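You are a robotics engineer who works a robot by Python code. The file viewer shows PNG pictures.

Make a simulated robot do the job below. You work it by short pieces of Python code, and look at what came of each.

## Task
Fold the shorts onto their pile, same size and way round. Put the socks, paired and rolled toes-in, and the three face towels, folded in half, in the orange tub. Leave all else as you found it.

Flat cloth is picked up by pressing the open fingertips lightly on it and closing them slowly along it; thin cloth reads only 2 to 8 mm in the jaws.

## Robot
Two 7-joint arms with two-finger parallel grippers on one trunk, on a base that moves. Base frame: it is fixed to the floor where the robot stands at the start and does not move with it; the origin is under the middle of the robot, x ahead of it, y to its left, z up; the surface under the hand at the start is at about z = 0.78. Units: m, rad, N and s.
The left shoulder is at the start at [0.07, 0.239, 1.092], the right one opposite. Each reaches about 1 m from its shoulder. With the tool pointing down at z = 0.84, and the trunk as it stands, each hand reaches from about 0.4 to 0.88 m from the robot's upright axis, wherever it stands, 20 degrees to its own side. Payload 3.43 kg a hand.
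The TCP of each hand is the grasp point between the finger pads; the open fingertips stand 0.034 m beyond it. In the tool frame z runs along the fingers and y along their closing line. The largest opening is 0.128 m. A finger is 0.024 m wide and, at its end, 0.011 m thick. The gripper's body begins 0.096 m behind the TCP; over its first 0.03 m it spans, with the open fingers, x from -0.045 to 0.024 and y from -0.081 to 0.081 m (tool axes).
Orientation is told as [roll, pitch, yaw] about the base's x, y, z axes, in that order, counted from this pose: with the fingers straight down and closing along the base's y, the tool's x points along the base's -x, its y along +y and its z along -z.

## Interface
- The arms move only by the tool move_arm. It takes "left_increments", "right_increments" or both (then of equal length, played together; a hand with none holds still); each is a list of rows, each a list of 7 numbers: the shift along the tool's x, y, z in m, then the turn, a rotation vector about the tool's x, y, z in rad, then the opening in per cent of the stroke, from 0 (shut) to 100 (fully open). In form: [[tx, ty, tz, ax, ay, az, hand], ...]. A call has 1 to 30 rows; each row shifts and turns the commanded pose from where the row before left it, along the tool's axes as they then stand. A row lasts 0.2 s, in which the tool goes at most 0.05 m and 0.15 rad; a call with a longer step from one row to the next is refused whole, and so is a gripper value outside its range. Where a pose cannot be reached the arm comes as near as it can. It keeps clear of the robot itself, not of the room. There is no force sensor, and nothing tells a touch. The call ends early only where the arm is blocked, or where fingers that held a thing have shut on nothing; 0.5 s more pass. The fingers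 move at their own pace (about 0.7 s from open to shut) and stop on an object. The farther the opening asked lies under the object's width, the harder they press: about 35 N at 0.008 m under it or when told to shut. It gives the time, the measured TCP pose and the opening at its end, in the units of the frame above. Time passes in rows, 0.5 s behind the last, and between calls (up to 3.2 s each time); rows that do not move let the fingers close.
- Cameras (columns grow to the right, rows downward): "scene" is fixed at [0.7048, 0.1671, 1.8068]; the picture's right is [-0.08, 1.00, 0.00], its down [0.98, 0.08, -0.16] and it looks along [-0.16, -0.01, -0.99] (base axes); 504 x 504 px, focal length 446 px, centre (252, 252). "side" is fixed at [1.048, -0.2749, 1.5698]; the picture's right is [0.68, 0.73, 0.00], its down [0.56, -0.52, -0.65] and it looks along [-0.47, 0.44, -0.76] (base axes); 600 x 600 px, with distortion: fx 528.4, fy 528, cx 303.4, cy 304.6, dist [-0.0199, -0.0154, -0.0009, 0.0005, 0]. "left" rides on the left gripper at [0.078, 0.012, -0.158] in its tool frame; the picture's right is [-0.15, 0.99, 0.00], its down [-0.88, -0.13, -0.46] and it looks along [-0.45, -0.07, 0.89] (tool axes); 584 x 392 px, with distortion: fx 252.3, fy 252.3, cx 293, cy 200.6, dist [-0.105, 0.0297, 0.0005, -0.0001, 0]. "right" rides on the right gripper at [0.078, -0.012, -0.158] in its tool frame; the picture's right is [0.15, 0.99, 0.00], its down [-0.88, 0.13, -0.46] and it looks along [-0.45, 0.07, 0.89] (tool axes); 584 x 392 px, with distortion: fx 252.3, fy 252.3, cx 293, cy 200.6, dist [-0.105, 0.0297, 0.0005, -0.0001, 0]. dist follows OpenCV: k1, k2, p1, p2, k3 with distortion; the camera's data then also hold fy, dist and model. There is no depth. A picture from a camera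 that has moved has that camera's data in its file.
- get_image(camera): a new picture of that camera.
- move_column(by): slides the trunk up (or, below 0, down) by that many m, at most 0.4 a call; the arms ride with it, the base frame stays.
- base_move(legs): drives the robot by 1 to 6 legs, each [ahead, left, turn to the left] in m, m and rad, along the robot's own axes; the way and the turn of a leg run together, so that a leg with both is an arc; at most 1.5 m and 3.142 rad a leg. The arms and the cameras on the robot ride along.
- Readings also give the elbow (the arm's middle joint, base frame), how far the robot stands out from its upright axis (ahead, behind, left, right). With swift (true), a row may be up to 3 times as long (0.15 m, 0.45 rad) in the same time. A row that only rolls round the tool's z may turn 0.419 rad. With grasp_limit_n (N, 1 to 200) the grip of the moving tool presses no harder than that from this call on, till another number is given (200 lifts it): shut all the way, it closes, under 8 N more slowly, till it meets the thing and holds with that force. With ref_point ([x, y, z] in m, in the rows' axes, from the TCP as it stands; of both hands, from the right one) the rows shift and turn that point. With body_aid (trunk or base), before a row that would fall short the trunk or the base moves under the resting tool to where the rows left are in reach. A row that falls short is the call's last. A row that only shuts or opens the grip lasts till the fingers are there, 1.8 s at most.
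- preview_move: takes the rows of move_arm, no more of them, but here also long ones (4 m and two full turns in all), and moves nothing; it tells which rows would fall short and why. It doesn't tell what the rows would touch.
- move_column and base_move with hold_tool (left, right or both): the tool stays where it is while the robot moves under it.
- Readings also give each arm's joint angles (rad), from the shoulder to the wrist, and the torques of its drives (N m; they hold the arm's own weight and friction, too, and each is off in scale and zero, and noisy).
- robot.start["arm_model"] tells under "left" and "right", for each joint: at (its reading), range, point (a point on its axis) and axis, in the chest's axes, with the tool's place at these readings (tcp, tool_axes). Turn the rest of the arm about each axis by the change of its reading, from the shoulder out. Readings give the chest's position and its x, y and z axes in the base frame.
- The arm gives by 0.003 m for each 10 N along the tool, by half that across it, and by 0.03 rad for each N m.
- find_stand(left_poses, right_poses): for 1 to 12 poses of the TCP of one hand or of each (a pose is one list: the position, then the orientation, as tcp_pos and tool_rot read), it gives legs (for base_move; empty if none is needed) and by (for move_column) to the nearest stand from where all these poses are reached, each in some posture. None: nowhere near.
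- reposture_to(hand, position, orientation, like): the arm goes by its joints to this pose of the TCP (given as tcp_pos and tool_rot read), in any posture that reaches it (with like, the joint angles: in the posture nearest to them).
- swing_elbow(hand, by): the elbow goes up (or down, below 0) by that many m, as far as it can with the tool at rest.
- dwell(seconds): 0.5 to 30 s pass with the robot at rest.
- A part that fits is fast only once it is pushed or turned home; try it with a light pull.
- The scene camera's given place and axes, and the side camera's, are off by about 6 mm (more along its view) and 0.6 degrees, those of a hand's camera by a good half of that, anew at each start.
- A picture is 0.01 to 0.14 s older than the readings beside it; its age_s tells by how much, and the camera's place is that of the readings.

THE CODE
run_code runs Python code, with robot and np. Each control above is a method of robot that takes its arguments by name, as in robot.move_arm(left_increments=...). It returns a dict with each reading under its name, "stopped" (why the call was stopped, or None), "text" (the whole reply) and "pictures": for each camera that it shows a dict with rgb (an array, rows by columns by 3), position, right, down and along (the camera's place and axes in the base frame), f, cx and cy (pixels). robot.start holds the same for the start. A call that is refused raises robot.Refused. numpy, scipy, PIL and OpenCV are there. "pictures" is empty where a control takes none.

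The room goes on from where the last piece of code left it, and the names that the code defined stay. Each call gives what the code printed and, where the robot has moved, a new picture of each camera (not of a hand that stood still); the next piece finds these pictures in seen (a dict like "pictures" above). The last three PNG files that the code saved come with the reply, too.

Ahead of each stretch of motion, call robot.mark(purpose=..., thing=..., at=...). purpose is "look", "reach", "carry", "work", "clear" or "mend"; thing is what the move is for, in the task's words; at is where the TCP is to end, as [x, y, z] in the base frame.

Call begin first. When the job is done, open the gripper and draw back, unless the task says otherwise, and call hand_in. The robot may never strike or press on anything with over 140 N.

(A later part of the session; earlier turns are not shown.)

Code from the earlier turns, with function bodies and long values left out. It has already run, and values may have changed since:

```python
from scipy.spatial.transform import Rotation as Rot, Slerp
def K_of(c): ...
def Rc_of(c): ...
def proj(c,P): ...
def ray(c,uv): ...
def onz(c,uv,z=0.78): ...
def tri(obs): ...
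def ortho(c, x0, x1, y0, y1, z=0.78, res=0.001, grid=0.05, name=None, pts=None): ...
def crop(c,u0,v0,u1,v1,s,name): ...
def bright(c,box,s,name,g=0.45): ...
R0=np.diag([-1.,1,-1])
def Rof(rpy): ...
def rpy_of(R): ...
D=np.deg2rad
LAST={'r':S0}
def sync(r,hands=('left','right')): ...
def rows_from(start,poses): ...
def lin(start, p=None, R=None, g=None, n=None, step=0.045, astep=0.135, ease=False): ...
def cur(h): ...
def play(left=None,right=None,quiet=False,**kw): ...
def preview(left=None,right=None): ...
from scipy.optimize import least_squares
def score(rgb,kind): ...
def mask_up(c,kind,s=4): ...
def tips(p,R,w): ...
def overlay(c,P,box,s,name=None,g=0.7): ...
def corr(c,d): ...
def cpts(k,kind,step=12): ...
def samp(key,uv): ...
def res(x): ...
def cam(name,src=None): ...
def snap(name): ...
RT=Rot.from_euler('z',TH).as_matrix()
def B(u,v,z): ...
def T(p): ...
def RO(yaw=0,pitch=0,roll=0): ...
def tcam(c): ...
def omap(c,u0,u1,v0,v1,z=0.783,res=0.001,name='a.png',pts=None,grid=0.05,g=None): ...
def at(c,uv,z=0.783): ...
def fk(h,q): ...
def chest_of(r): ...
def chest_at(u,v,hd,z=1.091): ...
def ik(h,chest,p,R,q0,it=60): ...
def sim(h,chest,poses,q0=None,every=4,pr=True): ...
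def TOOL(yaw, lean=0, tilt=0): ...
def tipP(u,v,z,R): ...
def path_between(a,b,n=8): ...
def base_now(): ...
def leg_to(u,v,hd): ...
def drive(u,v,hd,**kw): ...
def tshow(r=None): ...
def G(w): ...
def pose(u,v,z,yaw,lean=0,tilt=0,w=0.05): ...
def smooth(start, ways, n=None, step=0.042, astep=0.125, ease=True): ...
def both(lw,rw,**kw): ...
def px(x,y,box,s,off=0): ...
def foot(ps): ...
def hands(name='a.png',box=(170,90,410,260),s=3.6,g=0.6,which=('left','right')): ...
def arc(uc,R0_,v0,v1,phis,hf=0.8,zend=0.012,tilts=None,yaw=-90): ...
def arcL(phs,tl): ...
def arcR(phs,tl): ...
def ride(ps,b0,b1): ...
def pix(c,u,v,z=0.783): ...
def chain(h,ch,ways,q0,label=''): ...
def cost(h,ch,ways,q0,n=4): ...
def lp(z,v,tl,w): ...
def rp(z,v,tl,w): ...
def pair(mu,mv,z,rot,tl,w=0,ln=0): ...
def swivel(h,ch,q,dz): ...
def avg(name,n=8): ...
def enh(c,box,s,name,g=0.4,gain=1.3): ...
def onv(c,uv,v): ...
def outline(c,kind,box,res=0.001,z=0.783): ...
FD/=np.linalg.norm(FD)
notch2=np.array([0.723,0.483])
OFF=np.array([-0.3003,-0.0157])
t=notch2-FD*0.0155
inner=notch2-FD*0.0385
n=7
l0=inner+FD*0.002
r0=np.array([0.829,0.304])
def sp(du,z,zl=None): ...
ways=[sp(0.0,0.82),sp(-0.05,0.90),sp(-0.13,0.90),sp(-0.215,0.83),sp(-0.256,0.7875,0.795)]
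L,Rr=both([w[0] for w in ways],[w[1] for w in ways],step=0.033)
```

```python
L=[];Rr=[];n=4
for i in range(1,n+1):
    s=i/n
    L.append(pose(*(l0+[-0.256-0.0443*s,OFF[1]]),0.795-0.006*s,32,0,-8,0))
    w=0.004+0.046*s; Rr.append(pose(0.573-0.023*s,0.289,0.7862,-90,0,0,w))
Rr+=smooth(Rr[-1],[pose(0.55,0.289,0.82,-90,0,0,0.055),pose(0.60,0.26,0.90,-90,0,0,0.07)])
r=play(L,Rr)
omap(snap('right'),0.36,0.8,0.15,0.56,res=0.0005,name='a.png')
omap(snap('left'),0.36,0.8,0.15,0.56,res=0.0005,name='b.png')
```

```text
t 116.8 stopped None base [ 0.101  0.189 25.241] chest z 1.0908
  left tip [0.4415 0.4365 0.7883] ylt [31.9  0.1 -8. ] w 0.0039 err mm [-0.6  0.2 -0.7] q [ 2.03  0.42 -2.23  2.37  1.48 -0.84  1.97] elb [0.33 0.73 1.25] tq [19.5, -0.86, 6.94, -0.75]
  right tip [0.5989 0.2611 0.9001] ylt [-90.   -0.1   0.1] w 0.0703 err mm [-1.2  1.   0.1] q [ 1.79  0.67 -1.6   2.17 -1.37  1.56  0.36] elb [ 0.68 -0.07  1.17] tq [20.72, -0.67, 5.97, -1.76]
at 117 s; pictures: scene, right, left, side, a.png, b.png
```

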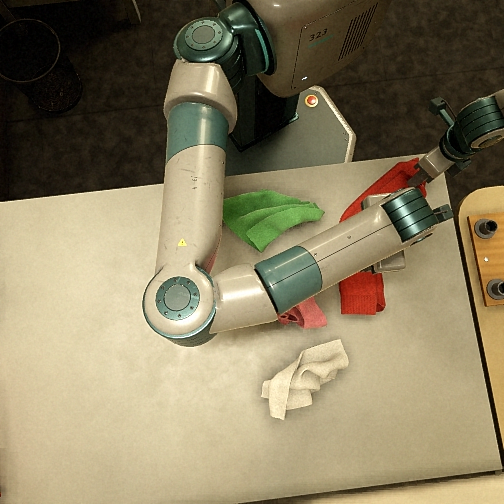

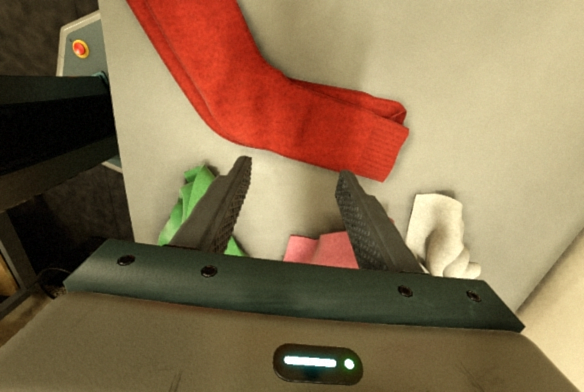

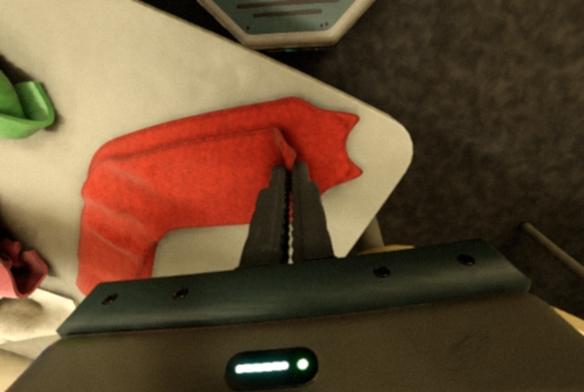

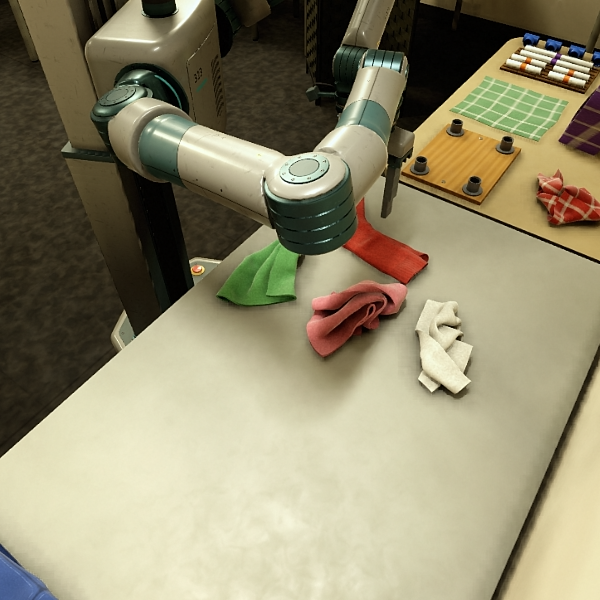

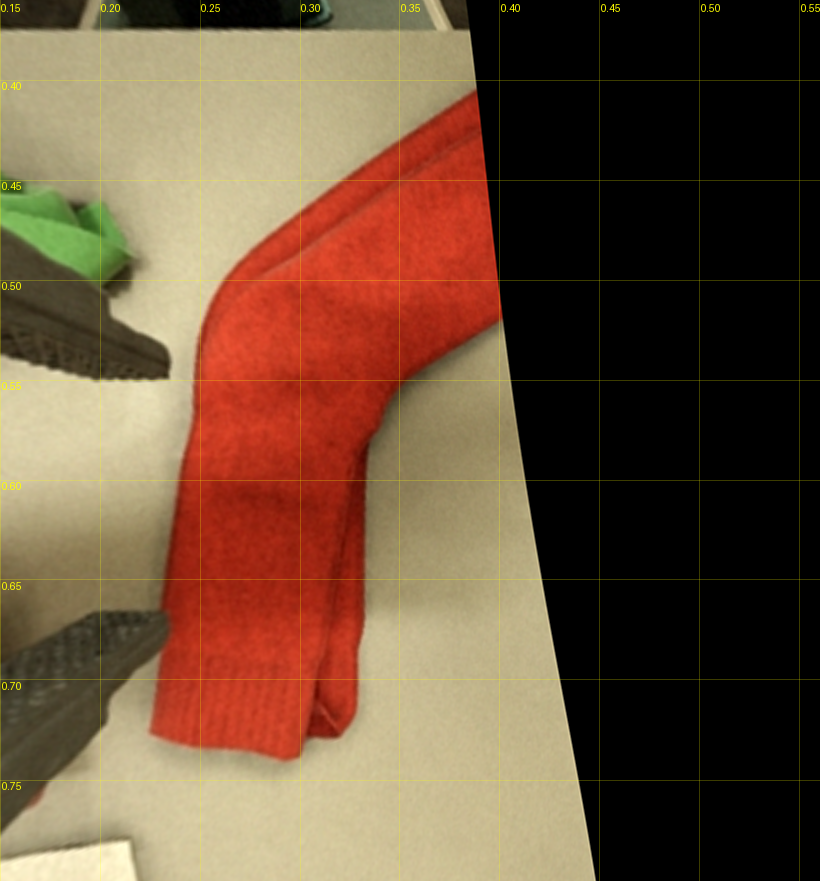

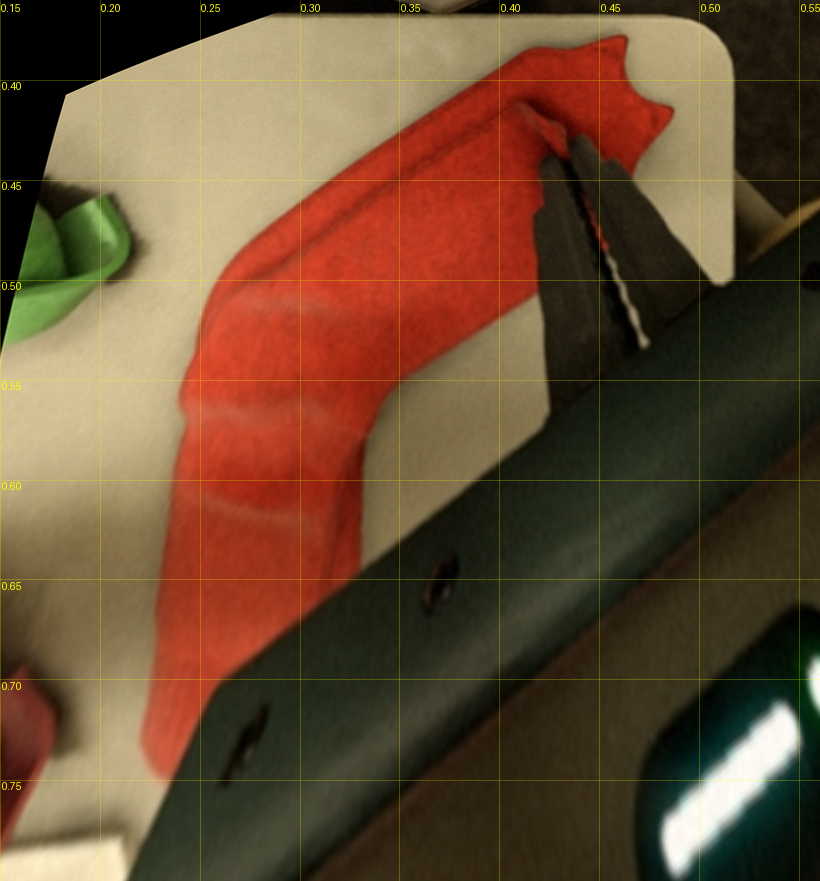

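```python
notch1=np.array([0.4015,0.4665]); inn=notch1-FD*0.0385
L=smooth(cur('left'),[pose(0.438,0.436,0.812,32,0,-8,0),pose(*(inn+FD*0.002),0.808,32,0,-8,0),pose(*(inn+FD*0.002),0.7875,32,0,-7,0)],step=0.02)
for w in (0.02,0.036,0.047): L.append(pose(*(inn+FD*w/2),0.7875,32,0,-5,w))
r=play(L,None)
lt=pose(*(inn+FD*0.0235),0.781,32,0,-5.5,0.047)
omap(snap('left'),0.35,0.53,0.36,0.54,res=0.00025,name='a.png',pts=foot(lt),grid=0.02,g=0.7,z=0.785)
```

```text
t 118.7 stopped None base [ 0.101  0.189 25.241] chest z 1.0919
  left tip [0.4093 0.4538 0.7867] ylt [31.8  0.2 -5.2] w 0.0475 err mm [-0.3  0.1 -0.8] q [ 2.02  0.46 -2.23  2.45  1.45 -0.9   2.01] elb [0.32 0.74 1.25] tq [19.2, -0.43, 6.32, -0.7]
  right tip [0.599  0.2611 0.8999] ylt [-90.   -0.1   0.1] w 0.0703 err mm [-1.1  1.  -0.1] q [ 1.79  0.67 -1.6   2.17 -1.38  1.56  0.36] elb [ 0.68 -0.07  1.17] tq [20.72, -0.43, 6.3, -1.77]
at 119 s; pictures: scene, left, side, a.png
```

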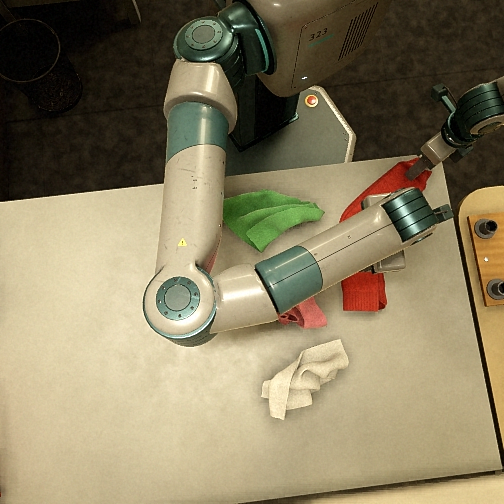

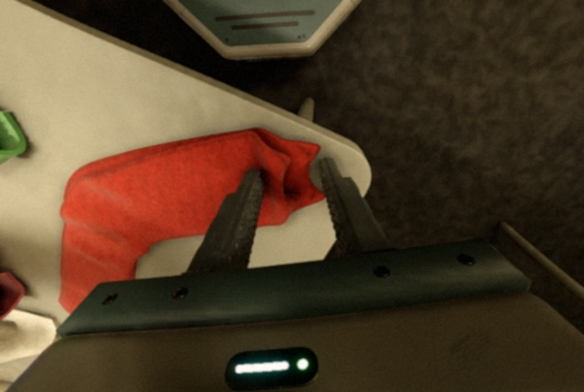

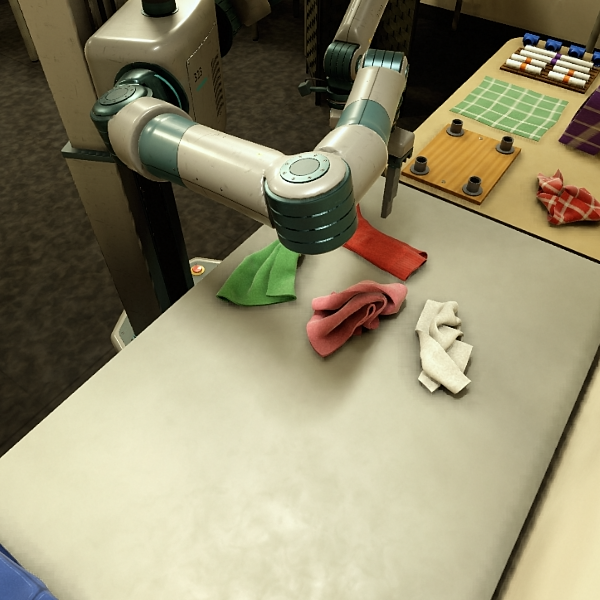

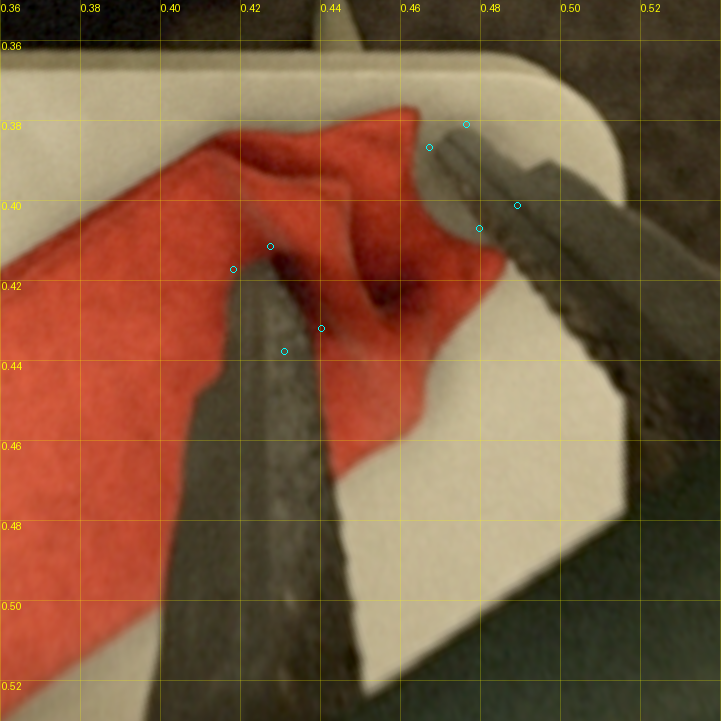

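```python
robot.mark(purpose='work',thing='the paired socks (take both toes, to roll them)',at=list(map(float,B(0.55,0.33,1.24))))
L=[pose(*(inn+FD*0.0235),0.7805,32,0,-5.5,0.047)]*2
n=7
for i in list(range(1,n+1))+[n,n]:
    w=0.047*(1-i/n); L.append(pose(*(inn+FD*max(w,0.008)/2),0.780,32,0,-min(12,5.5+i*1.1),w))
r=play(L,None,grasp_limit_n=15)
hands(g=0.7,which=('left',))
```

```text
t 122.8 stopped None base [ 0.101  0.189 25.241] chest z 1.0918
  left tip [0.4195 0.4379 0.783 ] ylt [ 31.8   0.1 -12.1] w 0.0055 err mm [-0.3  0.6  2.9] q [ 1.95  0.54 -2.18  2.46  1.35 -0.87  2.02] elb [0.31 0.77 1.22] tq [14.71, -1.76, 4.51, -0.13]
  right tip [0.5987 0.2611 0.9002] ylt [-90.   -0.1   0.2] w 0.0703 err mm [-1.4  1.1  0.2] q [ 1.79  0.67 -1.6   2.17 -1.38  1.56  0.36] elb [ 0.68 -0.07  1.17] tq [20.35, -0.21, 6.56, -1.54]
at 123 s; pictures: scene, left, side, a.png
```

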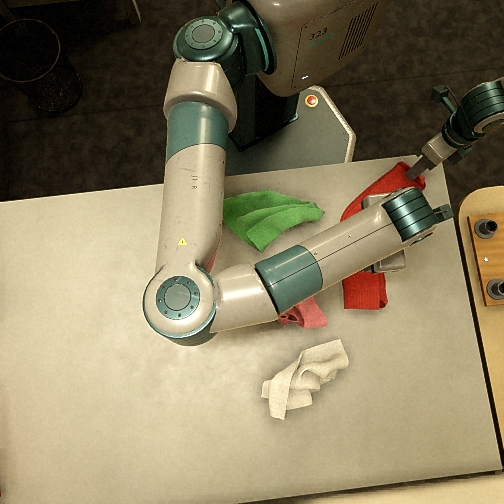

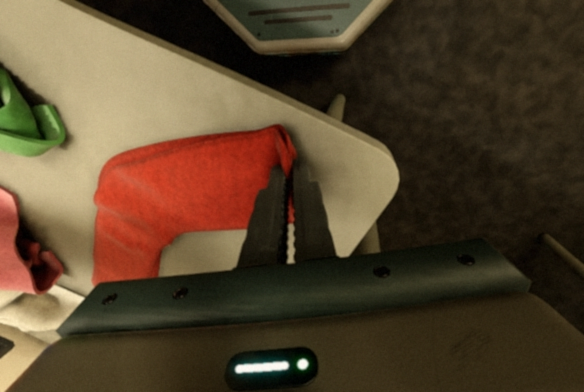

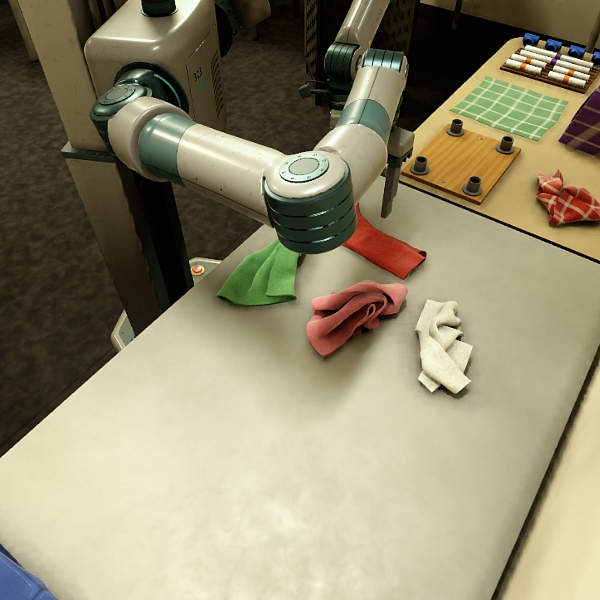

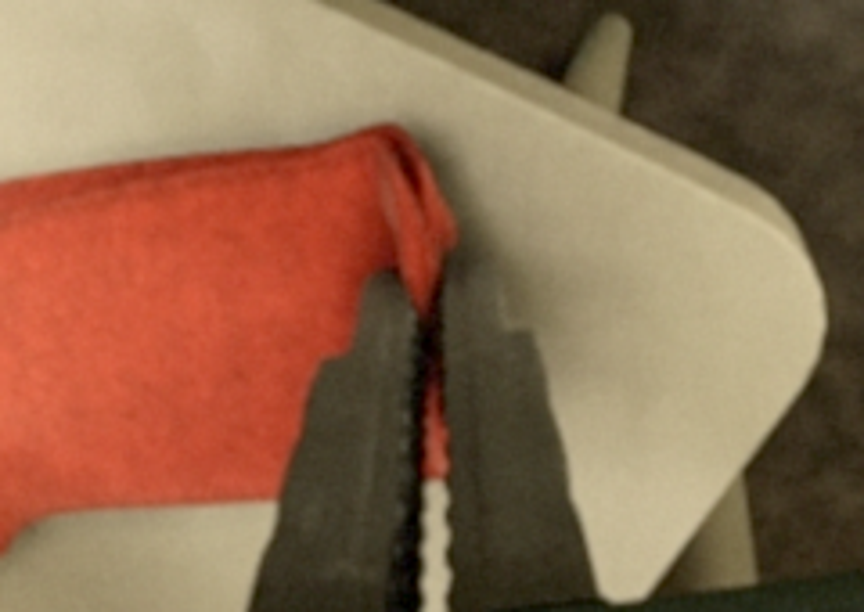

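```python
def straight(ch,tip,az,roll5,roll7,q0=(1.8,0.5,-1.6,1.9),h='right',pitch=0):
    # q6=0 posture; forearm along azimuth az (table), fingertip as near as possible to 'tip' (z and lateral)
    d=B(np.cos(D(az))*np.cos(D(pitch)),np.sin(D(az))*np.cos(D(pitch)),-np.sin(D(pitch)))
    def f(x):
        p,R,pts,_=fk(h,np.r_[x,roll5,0,roll7]); p=ch[0]+ch[1]@p; R=ch[1]@R; e=T(p+R[:,2]*0.034)-tip
        return np.r_[(R[:,2]-d)*10,e[2]*10,e[:2]*0.3]
    s=least_squares(f,q0); q=np.r_[s.x,roll5,0,roll7]
    return q
def where(h,ch,q):
    p,R,pts,_=fk(h,q); p=ch[0]+ch[1]@p; R=ch[1]@R
    return dict(p=p,R=R,tip=T(p+R[:,2]*0.034).round(3),z=T(R[:,2]).round(3),y=T(R[:,1]).round(2),x=T(R[:,0]).round(2),elb=T(ch[0]+ch[1]@pts[3]).round(2))
bW=(0.20,-0.12,-22); ch=chest_at(*bW)
for z in (1.2,1.05,0.92):
    for s5,s7 in ((0,0),(0.3,0),(0,0.3),(-2.8,-1.9),(2.8,1.9)):
        q=straight(ch,np.array([0.78,-0.10,z]),58,s5,s7); w=where('right',ch,q)
        print(z,q.round(2),w['tip'],w['z'],'y',w['y'],'x',w['x'],w['elb'])
```

```text
1.2 [ 1.82  0.42 -1.62  1.82  0.    0.    0.  ] [ 0.837 -0.152  1.2  ] [ 0.53   0.848 -0.   ] y [ 0.2  -0.13 -0.97] x [ 0.82 -0.51  0.24] [ 0.49 -0.65  1.19]
1.2 [ 1.82  0.42 -1.62  1.82  0.3   0.    0.  ] [ 0.837 -0.152  1.2  ] [ 0.53   0.848 -0.   ] y [-0.05  0.03 -1.  ] x [ 0.85 -0.53 -0.06] [ 0.49 -0.65  1.19]
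1.2 [ 1.82  0.42 -1.62  1.82  0.    0.    0.3 ] [ 0.837 -0.152  1.2  ] [ 0.53   0.848 -0.   ] y [-0.05  0.03 -1.  ] x [ 0.85 -0.53 -0.06] [ 0.49 -0.65  1.19]
1.2 [ 1.82  0.42 -1.62  1.82 -2.8   0.   -1.9 ] [ 0.837 -0.152  1.2  ] [ 0.53   0.848 -0.   ] y [-0.83  0.52 -0.23] x [ 0.19 -0.12 -0.97] [ 0.49 -0.65  1.19]
1.2 [ 1.82  0.42 -1.62  1.82  2.8   0.    1.9 ] [ 0.837 -0.152  1.2  ] [ 0.53   0.848 -0.   ] y [ 0.82 -0.51  0.25] x [-0.21  0.13  0.97] [ 0.49 -0.65  1.19]
1.05 [ 1.47  0.43 -1.56  1.82  0.    0.    0.  ] [ 0.846 -0.159  1.05 ] [0.53  0.848 0.   ] y [-0.08  0.05 -1.  ] x [ 0.84 -0.53 -0.09] [ 0.5  -0.66  1.05]
1.05 [ 1.47  0.43 -1.56  1.82  0.3   0.    0.  ] [ 0.846 -0.159  1.05 ] [0.53  0.848 0.   ] y [-0.32  0.2  -0.92] x [ 0.78 -0.49 -0.38] [ 0.5  -0.66  1.05]
1.05 [ 1.47  0.43 -1.56  1.82  0.    0.    0.3 ] [ 0.846 -0.159  1.05 ] [0.53  0.848 0.   ] y [-0.32  0.2  -0.92] x [ 0.78 -0.49 -0.38] [ 0.5  -0.66  1.05]
1.05 [ 1.47  0.43 -1.56  1.82 -2.8   0.   -1.9 ] [ 0.846 -0.159  1.05 ] [0.53  0.848 0.   ] y [-0.84  0.53  0.1 ] x [-0.09  0.05 -0.99] [ 0.5  -0.66  1.05]
1.05 [ 1.47  0.43 -1.56  1.82  2.8   0.    1.9 ] [ 0.846 -0.159  1.05 ] [0.53  0.848 0.   ] y [ 0.85 -0.53 -0.08] x [ 0.07 -0.04  1.  ] [ 0.5  -0.66  1.05]
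0.92 [ 1.16  0.4  -1.5   1.81  0.    0.    0.  ] [ 0.823 -0.139  0.92 ] [0.53  0.848 0.   ] y [-0.32  0.2  -0.93] x [ 0.79 -0.49 -0.37] [ 0.48 -0.64  0.93]
0.92 [ 1.16  0.4  -1.5   1.81  0.3   0.    0.  ] [ 0.823 -0.139  0.92 ] [0.53  0.848 0.   ] y [-0.54  0.33 -0.77] x [ 0.66 -0.41 -0.63] [ 0.48 -0.64  0.93]
0.92 [ 1.16  0.4  -1.5   1.81  0.    0.    0.3 ] [ 0.823 -0.139  0.92 ] [0.53  0.848 0.   ] y [-0.54  0.34 -0.77] x [ 0.66 -0.41 -0.63] [ 0.48 -0.64  0.93]
0.92 [ 1.16  0.4  -1.5   1.81 -2.8   0.   -1.9 ] [ 0.823 -0.138  0.92 ] [0.53  0.848 0.   ] y [-0.78  0.49  0.39] x [-0.33  0.2  -0.92] [ 0.48 -0.64  0.93]
0.92 [ 1.16  0.4  -1.5   1.81  2.8   0.    1.9 ] [ 0.823 -0.138  0.92 ] [0.53  0.848 0.   ] y [ 0.79 -0.49 -0.36] x [ 0.31 -0.19  0.93] [ 0.48 -0.64  0.93]
at 123 s; pictures: none, as the robot has not moved
```

```python
L=smooth(cur('left'),[pose(0.435,0.42,0.83,32,0,-12,0),pose(0.50,0.345,0.98,25,0,-5,0),pose(0.57,0.32,1.13,0,0,5,0),pose(0.62,0.31,1.24,-35,0,20,0)],step=0.04)
Rr=smooth(cur('right'),[pose(0.72,0.13,0.99,-85,0,10,0.09),pose(0.86,0.05,1.08,-75,0,30,0.10)],n=len(L)-3)
print(len(L)); pr=preview(L,Rr)
ch=chest_of(LAST['r']); sim('left',ch,L); sim('right',ch,Rr)
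if 'every row' in pr['text']: r=play(L,Rr)
```

```text
18
every row is in reach
left 3 tcp [0.46 0.39 0.93] err 0.0 q [ 2.15  0.39 -2.    2.3   1.84 -0.94  1.8 ] elb [0.32 0.71 1.3 ] wr [0.44 0.42 1.16]
left 7 tcp [0.52 0.34 1.05] err 0.0 q [ 2.25  0.22 -1.79  1.92  2.19 -1.27  1.44] elb [0.34 0.63 1.35] wr [0.51 0.35 1.29]
left 11 tcp [0.58 0.31 1.18] err 0.0 q [ 2.31  0.03 -1.67  1.45  2.24 -1.68  0.9 ] elb [0.36 0.55 1.38] wr [0.57 0.29 1.41]
left 15 tcp [0.61 0.3  1.26] err 0.0 q [ 2.38 -0.1  -1.6   1.2   2.09 -1.85  0.38] elb [0.36 0.49 1.4 ] wr [0.57 0.24 1.48]
left 17 tcp [0.61 0.3  1.27] err 0.0001 q [ 2.4  -0.11 -1.58  1.18  2.04 -1.87  0.24] elb [0.36 0.48 1.4 ] wr [0.57 0.23 1.49]
right 3 tcp [0.65 0.19 0.98] err 0.0 q [ 1.86  0.85 -1.58  2.15 -1.38  1.65  0.13] elb [ 0.66 -0.15  1.18] wr [0.63 0.19 1.21]
right 7 tcp [0.72 0.12 1.03] err 0.0 q [ 1.93  1.   -1.55  2.06 -1.43  1.74 -0.17] elb [ 0.63 -0.21  1.18] wr [0.68 0.12 1.26]
right 11 tcp [0.8  0.07 1.08] err 0.0 q [ 1.98  1.12 -1.51  1.96 -1.6   1.7  -0.51] elb [ 0.61 -0.25  1.18] wr [0.71 0.05 1.3 ]
right 14 tcp [0.84 0.05 1.11] err 0.0002 q [ 2.    1.15 -1.5   1.87 -1.68  1.63 -0.71] elb [ 0.6  -0.26  1.18] wr [0.73 0.02 1.31]
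t 128.0 stopped None base [ 0.101  0.189 25.241] chest z 1.0916
  left tip [0.6184 0.3098 1.2394] ylt [-34.8  -0.1  20.1] w 0.0055 err mm [-1.6 -0.4 -0.6] q [ 2.44 -0.11 -1.62  1.2   2.08 -1.84  0.24] elb [0.34 0.48 1.41] tq [17.77, 9.49, 6.04, -6.13]
  right tip [0.8588 0.0507 1.0801] ylt [-75.3   0.1  30.1] w 0.0983 err mm [-1.2  0.9  0.1] q [ 1.99  1.16 -1.48  1.88 -1.68  1.65 -0.69] elb [ 0.59 -0.26  1.18] tq [16.58, -6.76, 7.2, -1.95]
at 128 s; pictures: scene, right, left, side
```

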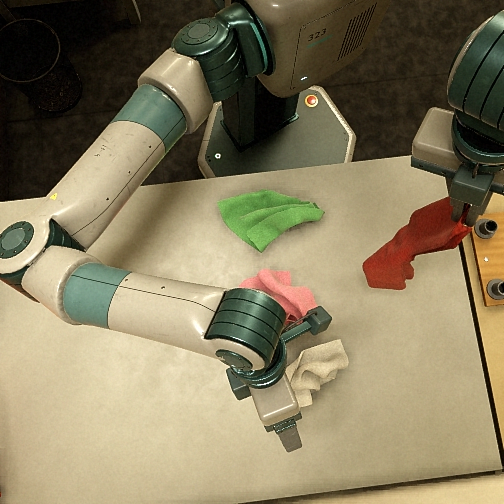

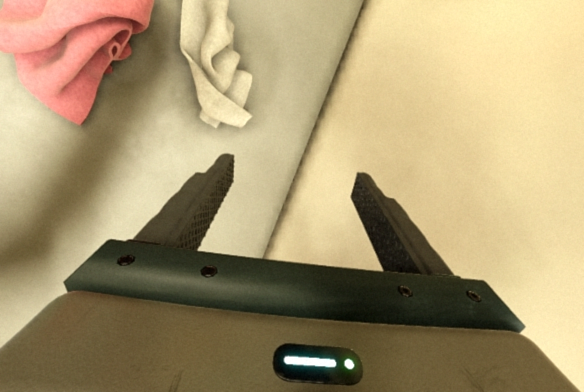

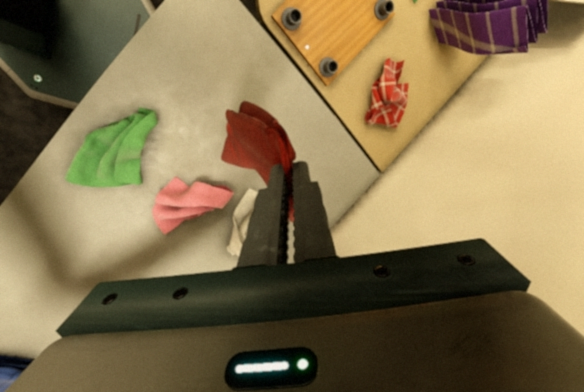

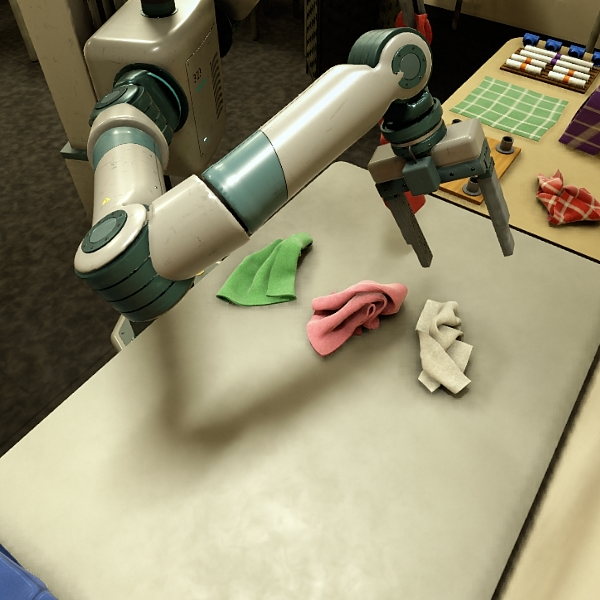

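```python
import inspect
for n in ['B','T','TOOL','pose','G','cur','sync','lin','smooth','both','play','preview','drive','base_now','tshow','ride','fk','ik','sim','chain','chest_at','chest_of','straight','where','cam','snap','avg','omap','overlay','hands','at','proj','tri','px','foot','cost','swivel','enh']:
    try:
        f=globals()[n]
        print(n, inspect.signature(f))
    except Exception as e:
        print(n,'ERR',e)
tshow()
from PIL import Image
for n in ['side','scene','left']:
    c=snap(n)
    print(type(c), c.keys() if hasattr(c,'keys') else '')
    Image.fromarray(np.asarray(c['rgb']).astype(np.uint8)).save(f'now_{n}.png')
```

```text
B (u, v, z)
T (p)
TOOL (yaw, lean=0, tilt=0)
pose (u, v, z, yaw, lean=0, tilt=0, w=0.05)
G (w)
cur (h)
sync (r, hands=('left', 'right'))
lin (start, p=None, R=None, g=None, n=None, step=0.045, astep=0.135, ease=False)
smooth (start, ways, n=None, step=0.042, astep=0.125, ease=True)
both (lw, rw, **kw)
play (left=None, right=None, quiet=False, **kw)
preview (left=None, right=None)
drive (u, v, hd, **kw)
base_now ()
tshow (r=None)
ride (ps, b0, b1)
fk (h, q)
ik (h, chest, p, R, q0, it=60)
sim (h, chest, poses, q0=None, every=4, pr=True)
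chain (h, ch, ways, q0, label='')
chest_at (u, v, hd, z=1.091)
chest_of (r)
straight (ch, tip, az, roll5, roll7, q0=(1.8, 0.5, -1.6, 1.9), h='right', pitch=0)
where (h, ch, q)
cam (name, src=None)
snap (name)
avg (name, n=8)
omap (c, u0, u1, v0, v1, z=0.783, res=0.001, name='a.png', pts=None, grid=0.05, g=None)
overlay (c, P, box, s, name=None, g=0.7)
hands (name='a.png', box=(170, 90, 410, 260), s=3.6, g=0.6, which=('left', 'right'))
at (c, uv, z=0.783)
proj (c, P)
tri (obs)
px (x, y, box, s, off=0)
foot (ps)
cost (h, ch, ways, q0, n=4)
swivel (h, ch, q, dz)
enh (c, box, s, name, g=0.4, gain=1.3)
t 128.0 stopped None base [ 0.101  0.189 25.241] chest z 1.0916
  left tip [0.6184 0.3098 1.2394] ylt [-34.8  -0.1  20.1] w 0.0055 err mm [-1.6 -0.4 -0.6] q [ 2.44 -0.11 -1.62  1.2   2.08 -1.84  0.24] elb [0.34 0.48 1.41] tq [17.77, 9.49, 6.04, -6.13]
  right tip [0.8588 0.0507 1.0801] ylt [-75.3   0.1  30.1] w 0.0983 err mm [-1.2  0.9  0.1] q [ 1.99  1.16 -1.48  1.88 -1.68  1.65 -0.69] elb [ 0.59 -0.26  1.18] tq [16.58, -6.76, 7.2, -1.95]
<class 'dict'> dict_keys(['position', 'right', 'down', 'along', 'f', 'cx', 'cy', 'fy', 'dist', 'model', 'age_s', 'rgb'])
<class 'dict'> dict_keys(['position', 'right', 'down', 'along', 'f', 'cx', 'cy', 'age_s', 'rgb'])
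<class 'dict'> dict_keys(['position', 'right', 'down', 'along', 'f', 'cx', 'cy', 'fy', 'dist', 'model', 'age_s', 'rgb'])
at 131 s; pictures: now_side.png, now_scene.png, now_left.png
```

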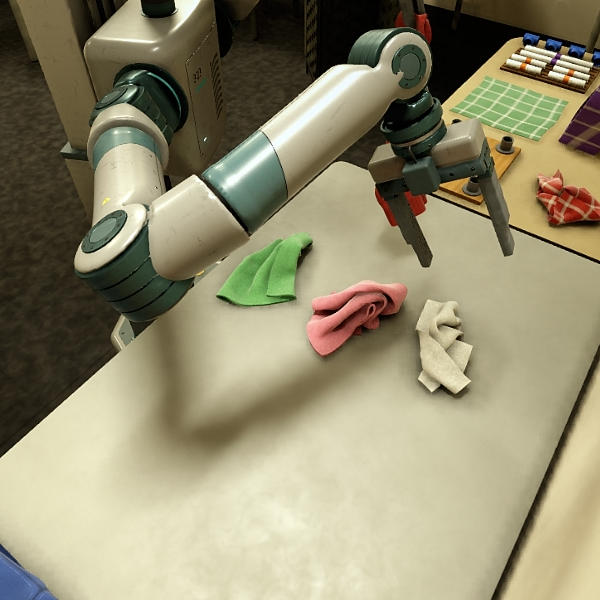

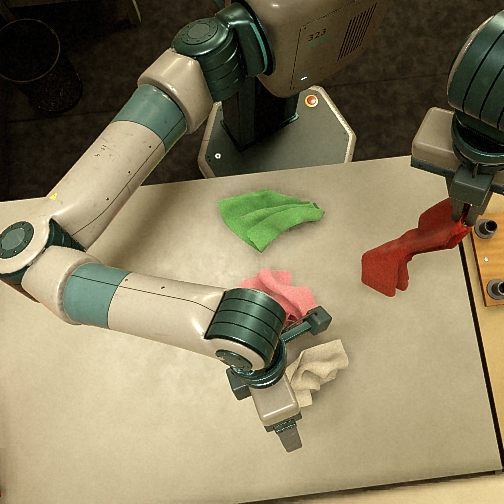

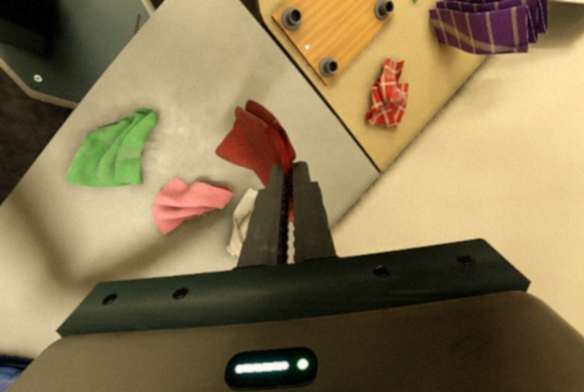

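```python
am=robot.start['arm_model']
for h in ['left','right']:
    print(h)
    m=am[h]
    print({k:(v if k!='joints' else None) for k,v in m.items()} if isinstance(m,dict) else m)
    if isinstance(m,dict) and 'joints' in m:
        for j in m['joints']: print(j)
r=LAST['r']; print(r['text'])
ch=chest_of(r); print(ch)
print(where('right',ch,np.array([ 1.99,1.16,-1.48,1.88,-1.68,1.65,-0.69])))
```

```text
left
{'at': [2.42705, 1.33151, -2.11098, 2.13593, 1.88443, -1.72159, 0.77423], 'range': [[-1.15192, 2.96706], [-0.40143, 2.56563], [-2.56563, 2.56563], [0.03491, 2.51327], [-2.86234, 2.86234], [-2.00713, 2.00713], [-3.00197, 3.00197]], 'point': [[0.0661, 0.1614, 0.0009], [0.0661, 0.2375, 0.001], [0.086, 0.3623, 0.0243], [0.1628, 0.6469, 0.0883], [0.2594, 0.5956, 0.1149], [0.4208, 0.4371, 0.1497], [0.4212, 0.4373, 0.0947]], 'axis': [[0.0, -1.0, -0.0018], [-0.7577, -0.0012, 0.6526], [-0.1546, -0.9712, -0.1813], [0.3238, 0.1235, -0.938], [-0.7054, 0.6922, -0.1523], [-0.6996, -0.7145, -0.0066], [-0.0062, -0.0032, 1.0]], 'slides': [False, False, False, False, False, False, False], 'tcp': [0.4223, 0.4379, -0.0862], 'tool_axes': [[-1.0, 0.0008, -0.0062], [0.0007, 1.0, 0.0032], [0.0062, 0.0032, -1.0]]}
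right
{'at': [1.88443, 0.24068, -1.52088, 1.61234, -1.2603, 1.68005, -1.74533], 'range': [[-1.15192, 2.96706], [-0.40143, 2.56563], [-2.56563, 2.56563], [0.03491, 2.51327], [-2.86234, 2.86234], [-2.00713, 2.00713], [-3.00197, 3.00197]], 'point': [[0.0661, -0.1652, 0.0003], [0.0661, -0.2414, 0.0002], [0.1847, -0.2721, 0.039], [0.4683, -0.3121, 0.1338], [0.5172, -0.2131, 0.1557], [0.5566, 0.0109, 0.1811], [0.5568, 0.011, 0.1261]], 'axis': [[0.0, -1.0, -0.0018], [0.3119, 0.0017, -0.9501], [0.9227, -0.2389, 0.3025], [-0.3228, -0.0502, 0.9451], [0.1721, 0.9788, 0.1107], [-0.9848, 0.1736, -0.0039], [0.0042, 0.0009, -1.0]], 'slides': [False, False, False, False, False, False, False], 'tcp': [0.5576, 0.0111, -0.0549], 'tool_axes': [[-1.0, 0.0, -0.0042], [0.0, 1.0, 0.0009], [0.0042, 0.0009, -1.0]]}
time: 128.0
left_tcp_pos: [0.5389, 0.417, 1.2713]
left_tool_rot: [0.351, 0.002, -0.405]
left_gripper_width: 0.0055
left_joint angles: [2.438, -0.108, -1.62, 1.196, 2.084, -1.838, 0.236]
left_joint torques: [17.77, 9.49, 6.04, -6.13, -0.34, -0.21, -0.04]
left_elbow: [0.24, 0.541, 1.413]
right_tcp_pos: [0.8158, 0.2149, 1.1095]
right_tool_rot: [0.525, -0.002, -1.112]
right_gripper_width: 0.0983
right_joint angles: [1.993, 1.157, -1.478, 1.883, -1.679, 1.649, -0.693]
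right_joint torques: [16.58, -6.76, 7.2, -1.95, -0.54, -0.6, 0.18]
right_elbow: [0.635, -0.138, 1.177]
left joints allow a turn about the tool's z of: [3.316, -3.142]
right joints allow a turn about the tool's z of: [3.665, -2.269]
trunk travel left (down, up): [-0.572, 0.368]
robot x, y, heading: [0.0604, 0.2057, 0.643]
stands out: [0.68, 0.3, 0.3, 0.7]
chest position: [0.0659, 0.2058, 1.0916]
chest axes: [[0.7999, 0.6001, -0.0034], [-0.6001, 0.7999, 0.0022], [0.0041, 0.0003, 1.0]]
(array([0.0659, 0.2058, 1.0916]), array([[ 7.999e-01, -6.001e-01,  4.100e-03],
       [ 6.001e-01,  7.999e-01,  3.000e-04],
       [-3.400e-03,  2.200e-03,  1.000e+00]]))
{'p': array([0.81546323, 0.20872312, 1.10890047]), 'R': array([[-0.4356506 ,  0.78037457,  0.44856555],
       [ 0.90010386,  0.37699921,  0.21830592],
       [ 0.001241  ,  0.49892594, -0.86666131]]), 'tip': array([0.857, 0.045, 1.079]), 'z': array([ 0.483,  0.124, -0.867]), 'y': array([0.84, 0.21, 0.5 ]), 'x': array([-0.25,  0.97,  0.  ]), 'elb': array([ 0.6 , -0.27,  1.17])}
at 131 s; pictures: none, as the robot has not moved
```

```python
b1=(0.08,0.05,-15); ch=chest_at(*b1)
for z,pitch in [(1.15,0),(1.2,0),(1.25,0),(1.15,10),(1.15,20),(1.10,20)]:
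    q=straight(ch,np.array([0.81,-0.07,z]),45,2.8,2.95,pitch=pitch)
    w=where('right',ch,q); print(z,pitch,q.round(2),{k:w[k] for k in ['tip','z','y','x','elb']})
# left held
ql=np.array(LAST['r']['left_joint angles'])
ps=cur('left')
b0=base_now()
for s in np.linspace(0,1,6):
    bb=np.array(b0)*(1-s)+np.array(b1)*s
    ql,e,pts=ik('left',chest_at(*bb),ps[0],ps[1],ql); print(s,ql.round(2),round(e,4),pts[3].round(2))
```

```text
1.15 0 [ 1.72  0.61 -1.65  1.66  2.8   0.    2.95] {'tip': array([ 0.839, -0.099,  1.15 ]), 'z': array([ 0.707,  0.707, -0.   ]), 'y': array([ 0.43, -0.43, -0.79]), 'x': array([ 0.56, -0.56,  0.61]), 'elb': array([ 0.39, -0.51,  1.15])}
1.2 0 [ 1.86  0.59 -1.72  1.66  2.8   0.    2.95] {'tip': array([ 0.832, -0.093,  1.2  ]), 'z': array([ 0.707,  0.707, -0.   ]), 'y': array([ 0.49, -0.49, -0.72]), 'x': array([ 0.51, -0.51,  0.7 ]), 'elb': array([ 0.38, -0.5 ,  1.19])}
1.25 0 [ 1.99  0.57 -1.78  1.66  2.8   0.    2.95] {'tip': array([ 0.822, -0.082,  1.25 ]), 'z': array([ 0.707,  0.707, -0.   ]), 'y': array([ 0.55, -0.55, -0.63]), 'x': array([ 0.45, -0.45,  0.77]), 'elb': array([ 0.37, -0.49,  1.24])}
1.15 10 [ 2.01  0.55 -1.95  1.7   2.8   0.    2.95] {'tip': array([ 0.82, -0.08,  1.15]), 'z': array([ 0.696,  0.696, -0.174]), 'y': array([ 0.47, -0.63, -0.62]), 'x': array([ 0.54, -0.35,  0.77]), 'elb': array([ 0.38, -0.48,  1.24])}
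1.15 20 [ 2.29  0.43 -2.19  1.8   2.8   0.    2.95] {'tip': array([ 0.779, -0.043,  1.15 ]), 'z': array([ 0.664,  0.664, -0.342]), 'y': array([ 0.54, -0.74, -0.39]), 'x': array([ 0.52, -0.08,  0.85]), 'elb': array([ 0.35, -0.43,  1.34])}
1.1 20 [ 2.15  0.46 -2.16  1.75  2.8   0.    2.95] {'tip': array([ 0.802, -0.063,  1.1  ]), 'z': array([ 0.664,  0.664, -0.342]), 'y': array([ 0.47, -0.73, -0.49]), 'x': array([ 0.58, -0.17,  0.8 ]), 'elb': array([ 0.38, -0.45,  1.29])}
0.0 [ 2.43 -0.12 -1.62  1.18  2.08 -1.84  0.23] 0.0001 [0.35 0.48 1.41]
0.2 [ 2.42  0.08 -1.67  1.34  2.07 -1.85  0.3 ] 0.0003 [0.37 0.5  1.41]
0.4 [ 2.44  0.27 -1.72  1.47  2.07 -1.88  0.36] 0.0002 [0.39 0.51 1.41]
0.6000000000000001 [ 2.48  0.47 -1.77  1.6   2.06 -1.93  0.41] 0.0002 [0.4  0.52 1.4 ]
0.8 [ 2.6   0.65 -1.92  1.7   2.07 -1.95  0.41] 0.0 [0.41 0.52 1.4 ]
1.0 [ 2.83  0.79 -2.18  1.78  2.09 -1.95  0.37] 0.0 [0.4  0.51 1.39]
at 131 s; pictures: none, as the robot has not moved
```

```python
ks=[k for k in globals() if not k.startswith('_')]
print(ks[-140:])
def ylt(R):
    e=Rot.from_matrix(RT.T@R@R0.T).as_euler('ZYX'); return np.rad2deg([e[0],-e[1],e[2]]).round(1)
for k in ks:
    v=globals()[k]
    try:
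        if isinstance(v,list) and len(v)>0 and isinstance(v[0],tuple) and len(v[0])==3 and np.shape(v[0][1])==(3,3):
            a,b=v[0],v[-1]
            print(k,len(v),T(a[0]+a[1][:,2]*0.034).round(3),ylt(a[1]),round(a[2],1),'->',T(b[0]+b[1][:,2]*0.034).round(3),ylt(b[1]),round(b[2],1))
    except Exception as e: pass
import os,glob
print(sorted(glob.glob('*.png'),key=os.path.getmtime)[-25:], os.getcwd())
```

```text
['tcam', 'omap', 'at', 'AM', 'fk', 'chest_of', 'cp', 'cR', 'h', 'R', 'pts', 'chest_at', 'ik', 'sim', 'TOOL', 'tipP', 'Rr', 'Rl', 'fs', 'path_between', 'bu', 'bv', 'hd', 'ch', 'u', 'yaws', 'yaw', 'ln', 'q0', 'p0', 'Rs', 'st', 'q', 'w', 'base_now', 'leg_to', 'drive', 'tshow', 'G', 'pose', 'smooth', 'both', 'L', 'P2', 'c1', 'c2', 'px', 'foot', 'lt', 'rt', 'n', 'hands', 'arc', 'arcL', 'arcR', 'ride', 'b0', 'L1', 'R1', 'ql', 'qr', 'b1', 'l', 'r_', 'L2', 'R2', 'Ls', 'YL', 'YR', 'cd', 'cl', 'cr', 'pix', 'chain', 'cost', 'WL', 'WR', 'ql0', 'qr0', 'hl', 'hr', 'lp', 'rp', 'ws', 'tls', 'wp', 'itertools', 'time', 't0', 'zs', 'P3', 'pair', 'ways', 'P4', 'swivel', 'q2', 'e2', 'avg', 'ca', 'P5', 'enh', 'l5', 'r5', 'onv', 'g', 'P6', 'c6', 'box', 'uv', 'xy', 'P7', 'P8', 'outline', 'lab', 'i', 'ii', 'jj', 'FD', 'notch2', 'OFF', 't', 'inner', 'l0', 'r0', 'sp', 's', 'notch1', 'inn', 'straight', 'where', 'bW', 's5', 's7', 'inspect', 'f', 'am', 'dis', 'pitch', 'ps', 'bb']
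tr 12 [0.698 0.214 0.954] [-5.4  1.3 -0.5] 95.0 -> [ 0.89 -0.08  0.78] [-65.  15.   0.] 40.0
Rr 15 [0.608 0.249 0.907] [-89.6  -0.    0.8] 55.9 -> [0.86 0.05 1.08] [-75.  -0.  30.] 78.1
L 18 [0.425 0.431 0.799] [ 32.  -0. -12.] 0.0 -> [0.62 0.31 1.24] [-35.  -0.  20.] 0.0
L1 8 [ 0.866 -0.072  0.789] [-90.   -0.    0.6] 0.0 -> [ 0.816 -0.071  0.872] [-90.  -0.  10.] 0.0
R1 8 [ 0.981 -0.499  0.796] [-90.   -0.    0.6] 0.0 -> [ 0.889 -0.498  0.947] [-90.  -0.  10.] 0.0
L2 12 [ 0.632 -0.074  0.872] [-1.026e+02 -1.000e-01  1.130e+01] 0.0 -> [ 0.59  -0.069  0.8  ] [-90.  -0.  35.] 0.0
R2 12 [ 0.599 -0.502  0.965] [-101.7   -0.3   12. ] 0.0 -> [ 0.46  -0.496  0.803] [-90.  -0.  33.] 0.0
WL 8 [ 0.688 -0.255  0.978] [180.  19.  18.] 0.0 -> [ 0.43  -0.595  0.815] [-90.   5.   0.] 39.1
WR 8 [ 0.574 -0.255  0.975] [-180.   -0.   18.] 0.0 -> [ 0.43  -0.805  0.815] [-90.   5.   0.] 39.1
['scene_big.png', 'side_big.png', 'right_big.png', 'o_scene.png', 'o_side.png', 'o_right.png', 'c.png', 'b.png', 'a.png', 'now_side.png', 'now_scene.png', 'now_left.png'] /workdir/runs/start0
at 131 s; pictures: none, as the robot has not moved
```

```python
ql_now=np.array(LAST['r']['left_joint angles']); b0=base_now()
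def held(b1,h='left'):
    q=np.array(LAST['r'][h+'_joint angles']); ps=cur(h); worst=0
    for s in np.linspace(0,1,9):
        bb=np.array(b0)*(1-s)+np.array(b1)*s
        q,e,pts=ik(h,chest_at(*bb),ps[0],ps[1],q); worst=max(worst,e)
    return q,worst
for b1,tip,az in [((0.08,0.0,-12),(0.80,-0.12),50),((0.08,-0.05,-10),(0.78,-0.13),55),((0.08,-0.08,-10),(0.74,-0.14),58),((0.10,-0.10,-8),(0.80,-0.15),55)]:
    ch=chest_at(*b1)
    q=straight(ch,np.array([*tip,1.15]),az,-2.3,-2.3); w=where('right',ch,q)
    print('\nbase',b1,'az',az,'qR',q.round(2),w['tip'],'y',w['y'],'elb',w['elb'])
    qh,e=held(b1); print(' held',qh.round(2),round(e,4))
    a=np.array([np.cos(D(az)),np.sin(D(az)),0]); t=w['tip']
    c=t-0.012*a
    qq=chain('left',ch,[pose(c[0],c[1],c[2]+0.022,az-180,0,15,0)],qh,'hand')
    s_=np.array([np.sin(D(az)),-np.cos(D(az)),0])
    c2=t+0.018*a
    qq=chain('left',ch,[pose(*(c2-0.10*s_+0.06*a+[0,0,0.03]),az-180,0,70,0.08),pose(*(c2+0.015*s_),az-180,0,100,0.08)],qq,'regrip')
```

```text
base (0.08, 0.0, -12) az 50 qR [ 1.73  0.7  -1.65  1.79 -2.3   0.   -2.3 ] [ 0.802 -0.123  1.15 ] y [-0.77  0.64 -0.02] elb [ 0.39 -0.57  1.15]
 held [ 2.82  0.84 -2.17  1.76  2.04 -1.97  0.27] 0.0001
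   hand left [ 0.79 -0.13  1.2 ] err 0.0002 [ 2.17  0.15 -1.75  0.98  2.03 -1.58 -1.23] elb [0.56 0.18 1.33] wr [ 0.74 -0.09  1.43]
   regrip left [0.75 0.02 1.19] err 0.0 [ 2.18  0.94 -1.8   2.17  0.99 -0.79 -0.42] elb [0.5  0.49 1.25] wr [0.58 0.16 1.27]
   regrip left [ 0.8  -0.1   1.14] err 0.0 [ 1.59  0.69 -1.56  2.08 -0.19 -0.91  0.13] elb [0.6  0.39 1.1 ] wr [0.62 0.05 1.1 ]

base (0.08, -0.05, -10) az 55 qR [ 1.73  0.71 -1.65  1.85 -2.3   0.   -2.3 ] [ 0.779 -0.129  1.15 ] y [-0.82  0.57 -0.02] elb [ 0.4  -0.61  1.15]
 held [ 2.83  0.88 -2.2   1.73  1.98 -1.97  0.16] 0.0001
   hand left [ 0.76 -0.13  1.2 ] err 0.0001 [ 2.22  0.23 -1.78  1.15  2.05 -1.55 -1.1 ] elb [0.54 0.18 1.34] wr [ 0.71 -0.1   1.43]
   regrip left [0.72 0.01 1.19] err 0.0 [ 2.27  0.97 -1.85  2.29  0.96 -0.87 -0.3 ] elb [0.46 0.47 1.26] wr [0.53 0.14 1.27]
   regrip left [ 0.77 -0.1   1.14] err 0.0 [ 1.7   0.72 -1.71  2.19 -0.2  -1.07  0.21] elb [0.58 0.37 1.13] wr [0.58 0.03 1.1 ]

base (0.08, -0.08, -10) az 58 qR [ 1.74  0.73 -1.64  1.92 -2.3   0.   -2.3 ] [ 0.746 -0.147  1.15 ] y [-0.85  0.53 -0.02] elb [ 0.4  -0.64  1.15]
 held [ 2.88  0.92 -2.27  1.71  1.95 -1.97  0.08] 0.0002
   hand left [ 0.73 -0.15  1.2 ] err 0.0001 [ 2.28  0.28 -1.82  1.31  2.09 -1.51 -0.97] elb [0.53 0.17 1.36] wr [ 0.68 -0.12  1.43]
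   regrip left [ 0.68 -0.01  1.19] err 0.0 [ 2.4   0.97 -1.92  2.41  0.94 -0.96 -0.15] elb [0.44 0.44 1.28] wr [0.49 0.11 1.27]
   regrip left [ 0.74 -0.12  1.14] err 0.0 [ 1.84  0.69 -1.87  2.32 -0.19 -1.26  0.3 ] elb [0.57 0.33 1.18] wr [0.54 0.   1.1 ]

base (0.1, -0.1, -8) az 55 qR [ 1.73  0.71 -1.65  1.81 -2.3   0.   -2.3 ] [ 0.818 -0.168  1.15 ] y [-0.82  0.57 -0.02] elb [ 0.44 -0.65  1.15]
 held [ 2.9   0.93 -2.27  1.73  1.96 -1.97  0.06] 0.0003
   hand left [ 0.8  -0.17  1.2 ] err 0.0002 [ 2.21  0.17 -1.82  1.05  2.09 -1.54 -1.19] elb [0.56 0.12 1.34] wr [ 0.75 -0.14  1.43]
   regrip left [ 0.75 -0.03  1.19] err 0.0 [ 2.28  0.94 -1.9   2.21  0.96 -0.78 -0.33] elb [0.47 0.42 1.27] wr [0.57 0.1  1.27]
   regrip left [ 0.81 -0.14  1.14] err 0.0 [ 1.67  0.7  -1.68  2.12 -0.21 -0.98  0.21] elb [0.59 0.33 1.13] wr [ 0.62 -0.01  1.1 ]
at 131 s; pictures: none, as the robot has not moved
```

```python
AZ=55.; av=np.array([np.cos(D(AZ)),np.sin(D(AZ)),0]); sv=np.array([np.sin(D(AZ)),-np.cos(D(AZ)),0])
robot.mark(purpose='carry',thing='paired socks',at=list(map(float,B(0.79,-0.17,1.205))))
r=drive(0.10,-0.08,-9); tshow()
ch=chest_of(LAST['r'])
qW=straight(ch,np.array([0.80,-0.16,1.15]),AZ,-1.65,-2.95); wW=where('right',ch,qW); print(qW.round(2),wW['tip'],wW['y'],wW['elb'])
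c=wW['tip']-0.012*av
L=smooth(cur('left'),[pose(c[0],c[1],c[2]+0.045,AZ-180,0,15,0)])
pr=preview(left=L)
if 'every row' in pr['text']:
    play(left=L,quiet=True); tshow()
```

```text
base [ 0.101 -0.083 -9.251] stopped None
t 133.6 stopped None base [ 0.101 -0.083 -9.251] chest z 1.0916
  left tip [ 0.5964 -0.2711  1.2397] ylt [-69.4   0.1  19.9] w 0.0055 err mm [0. 0. 0.] q [ 2.44 -0.1  -1.62  1.2   2.08 -1.84  0.23] elb [0.47 0.03 1.41] tq [17.52, 8.12, 6.14, -6.6]
  right tip [ 0.6488 -0.6205  1.0807] ylt [-1.094e+02 -1.000e-01  3.000e+01] w 0.0983 err mm [0. 0. 0.] q [ 1.99  1.16 -1.48  1.88 -1.68  1.65 -0.7 ] elb [ 0.25 -0.73  1.18] tq [15.97, -5.73, 6.54, -1.67]
[ 1.74  0.72 -1.65  1.84 -1.65  0.   -2.95] [ 0.801 -0.161  1.15 ] [-0.82  0.57 -0.02] [ 0.43 -0.64  1.15]
every row is in reach
t 136.1 stopped None base [ 0.101 -0.083 -9.251] chest z 1.0924
  left tip [ 0.7939 -0.1715  1.1948] ylt [-125.1   -0.2   15.1] w 0.0055 err mm [-0.3 -0.7 -0.2] q [ 2.13  0.19 -1.53  1.06  1.87 -1.72 -1.09] elb [0.57 0.14 1.32] tq [24.9, 2.24, 7.82, -3.09]
  right tip [ 0.6482 -0.6214  1.0806] ylt [-1.094e+02 -1.000e-01  3.000e+01] w 0.0983 err mm [-0.7 -0.9 -0.1] q [ 1.99  1.16 -1.48  1.88 -1.68  1.65 -0.7 ] elb [ 0.25 -0.73  1.18] tq [15.76, -6.57, 6.57, -2.37]
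at 136 s; pictures: scene, right, left, side
```

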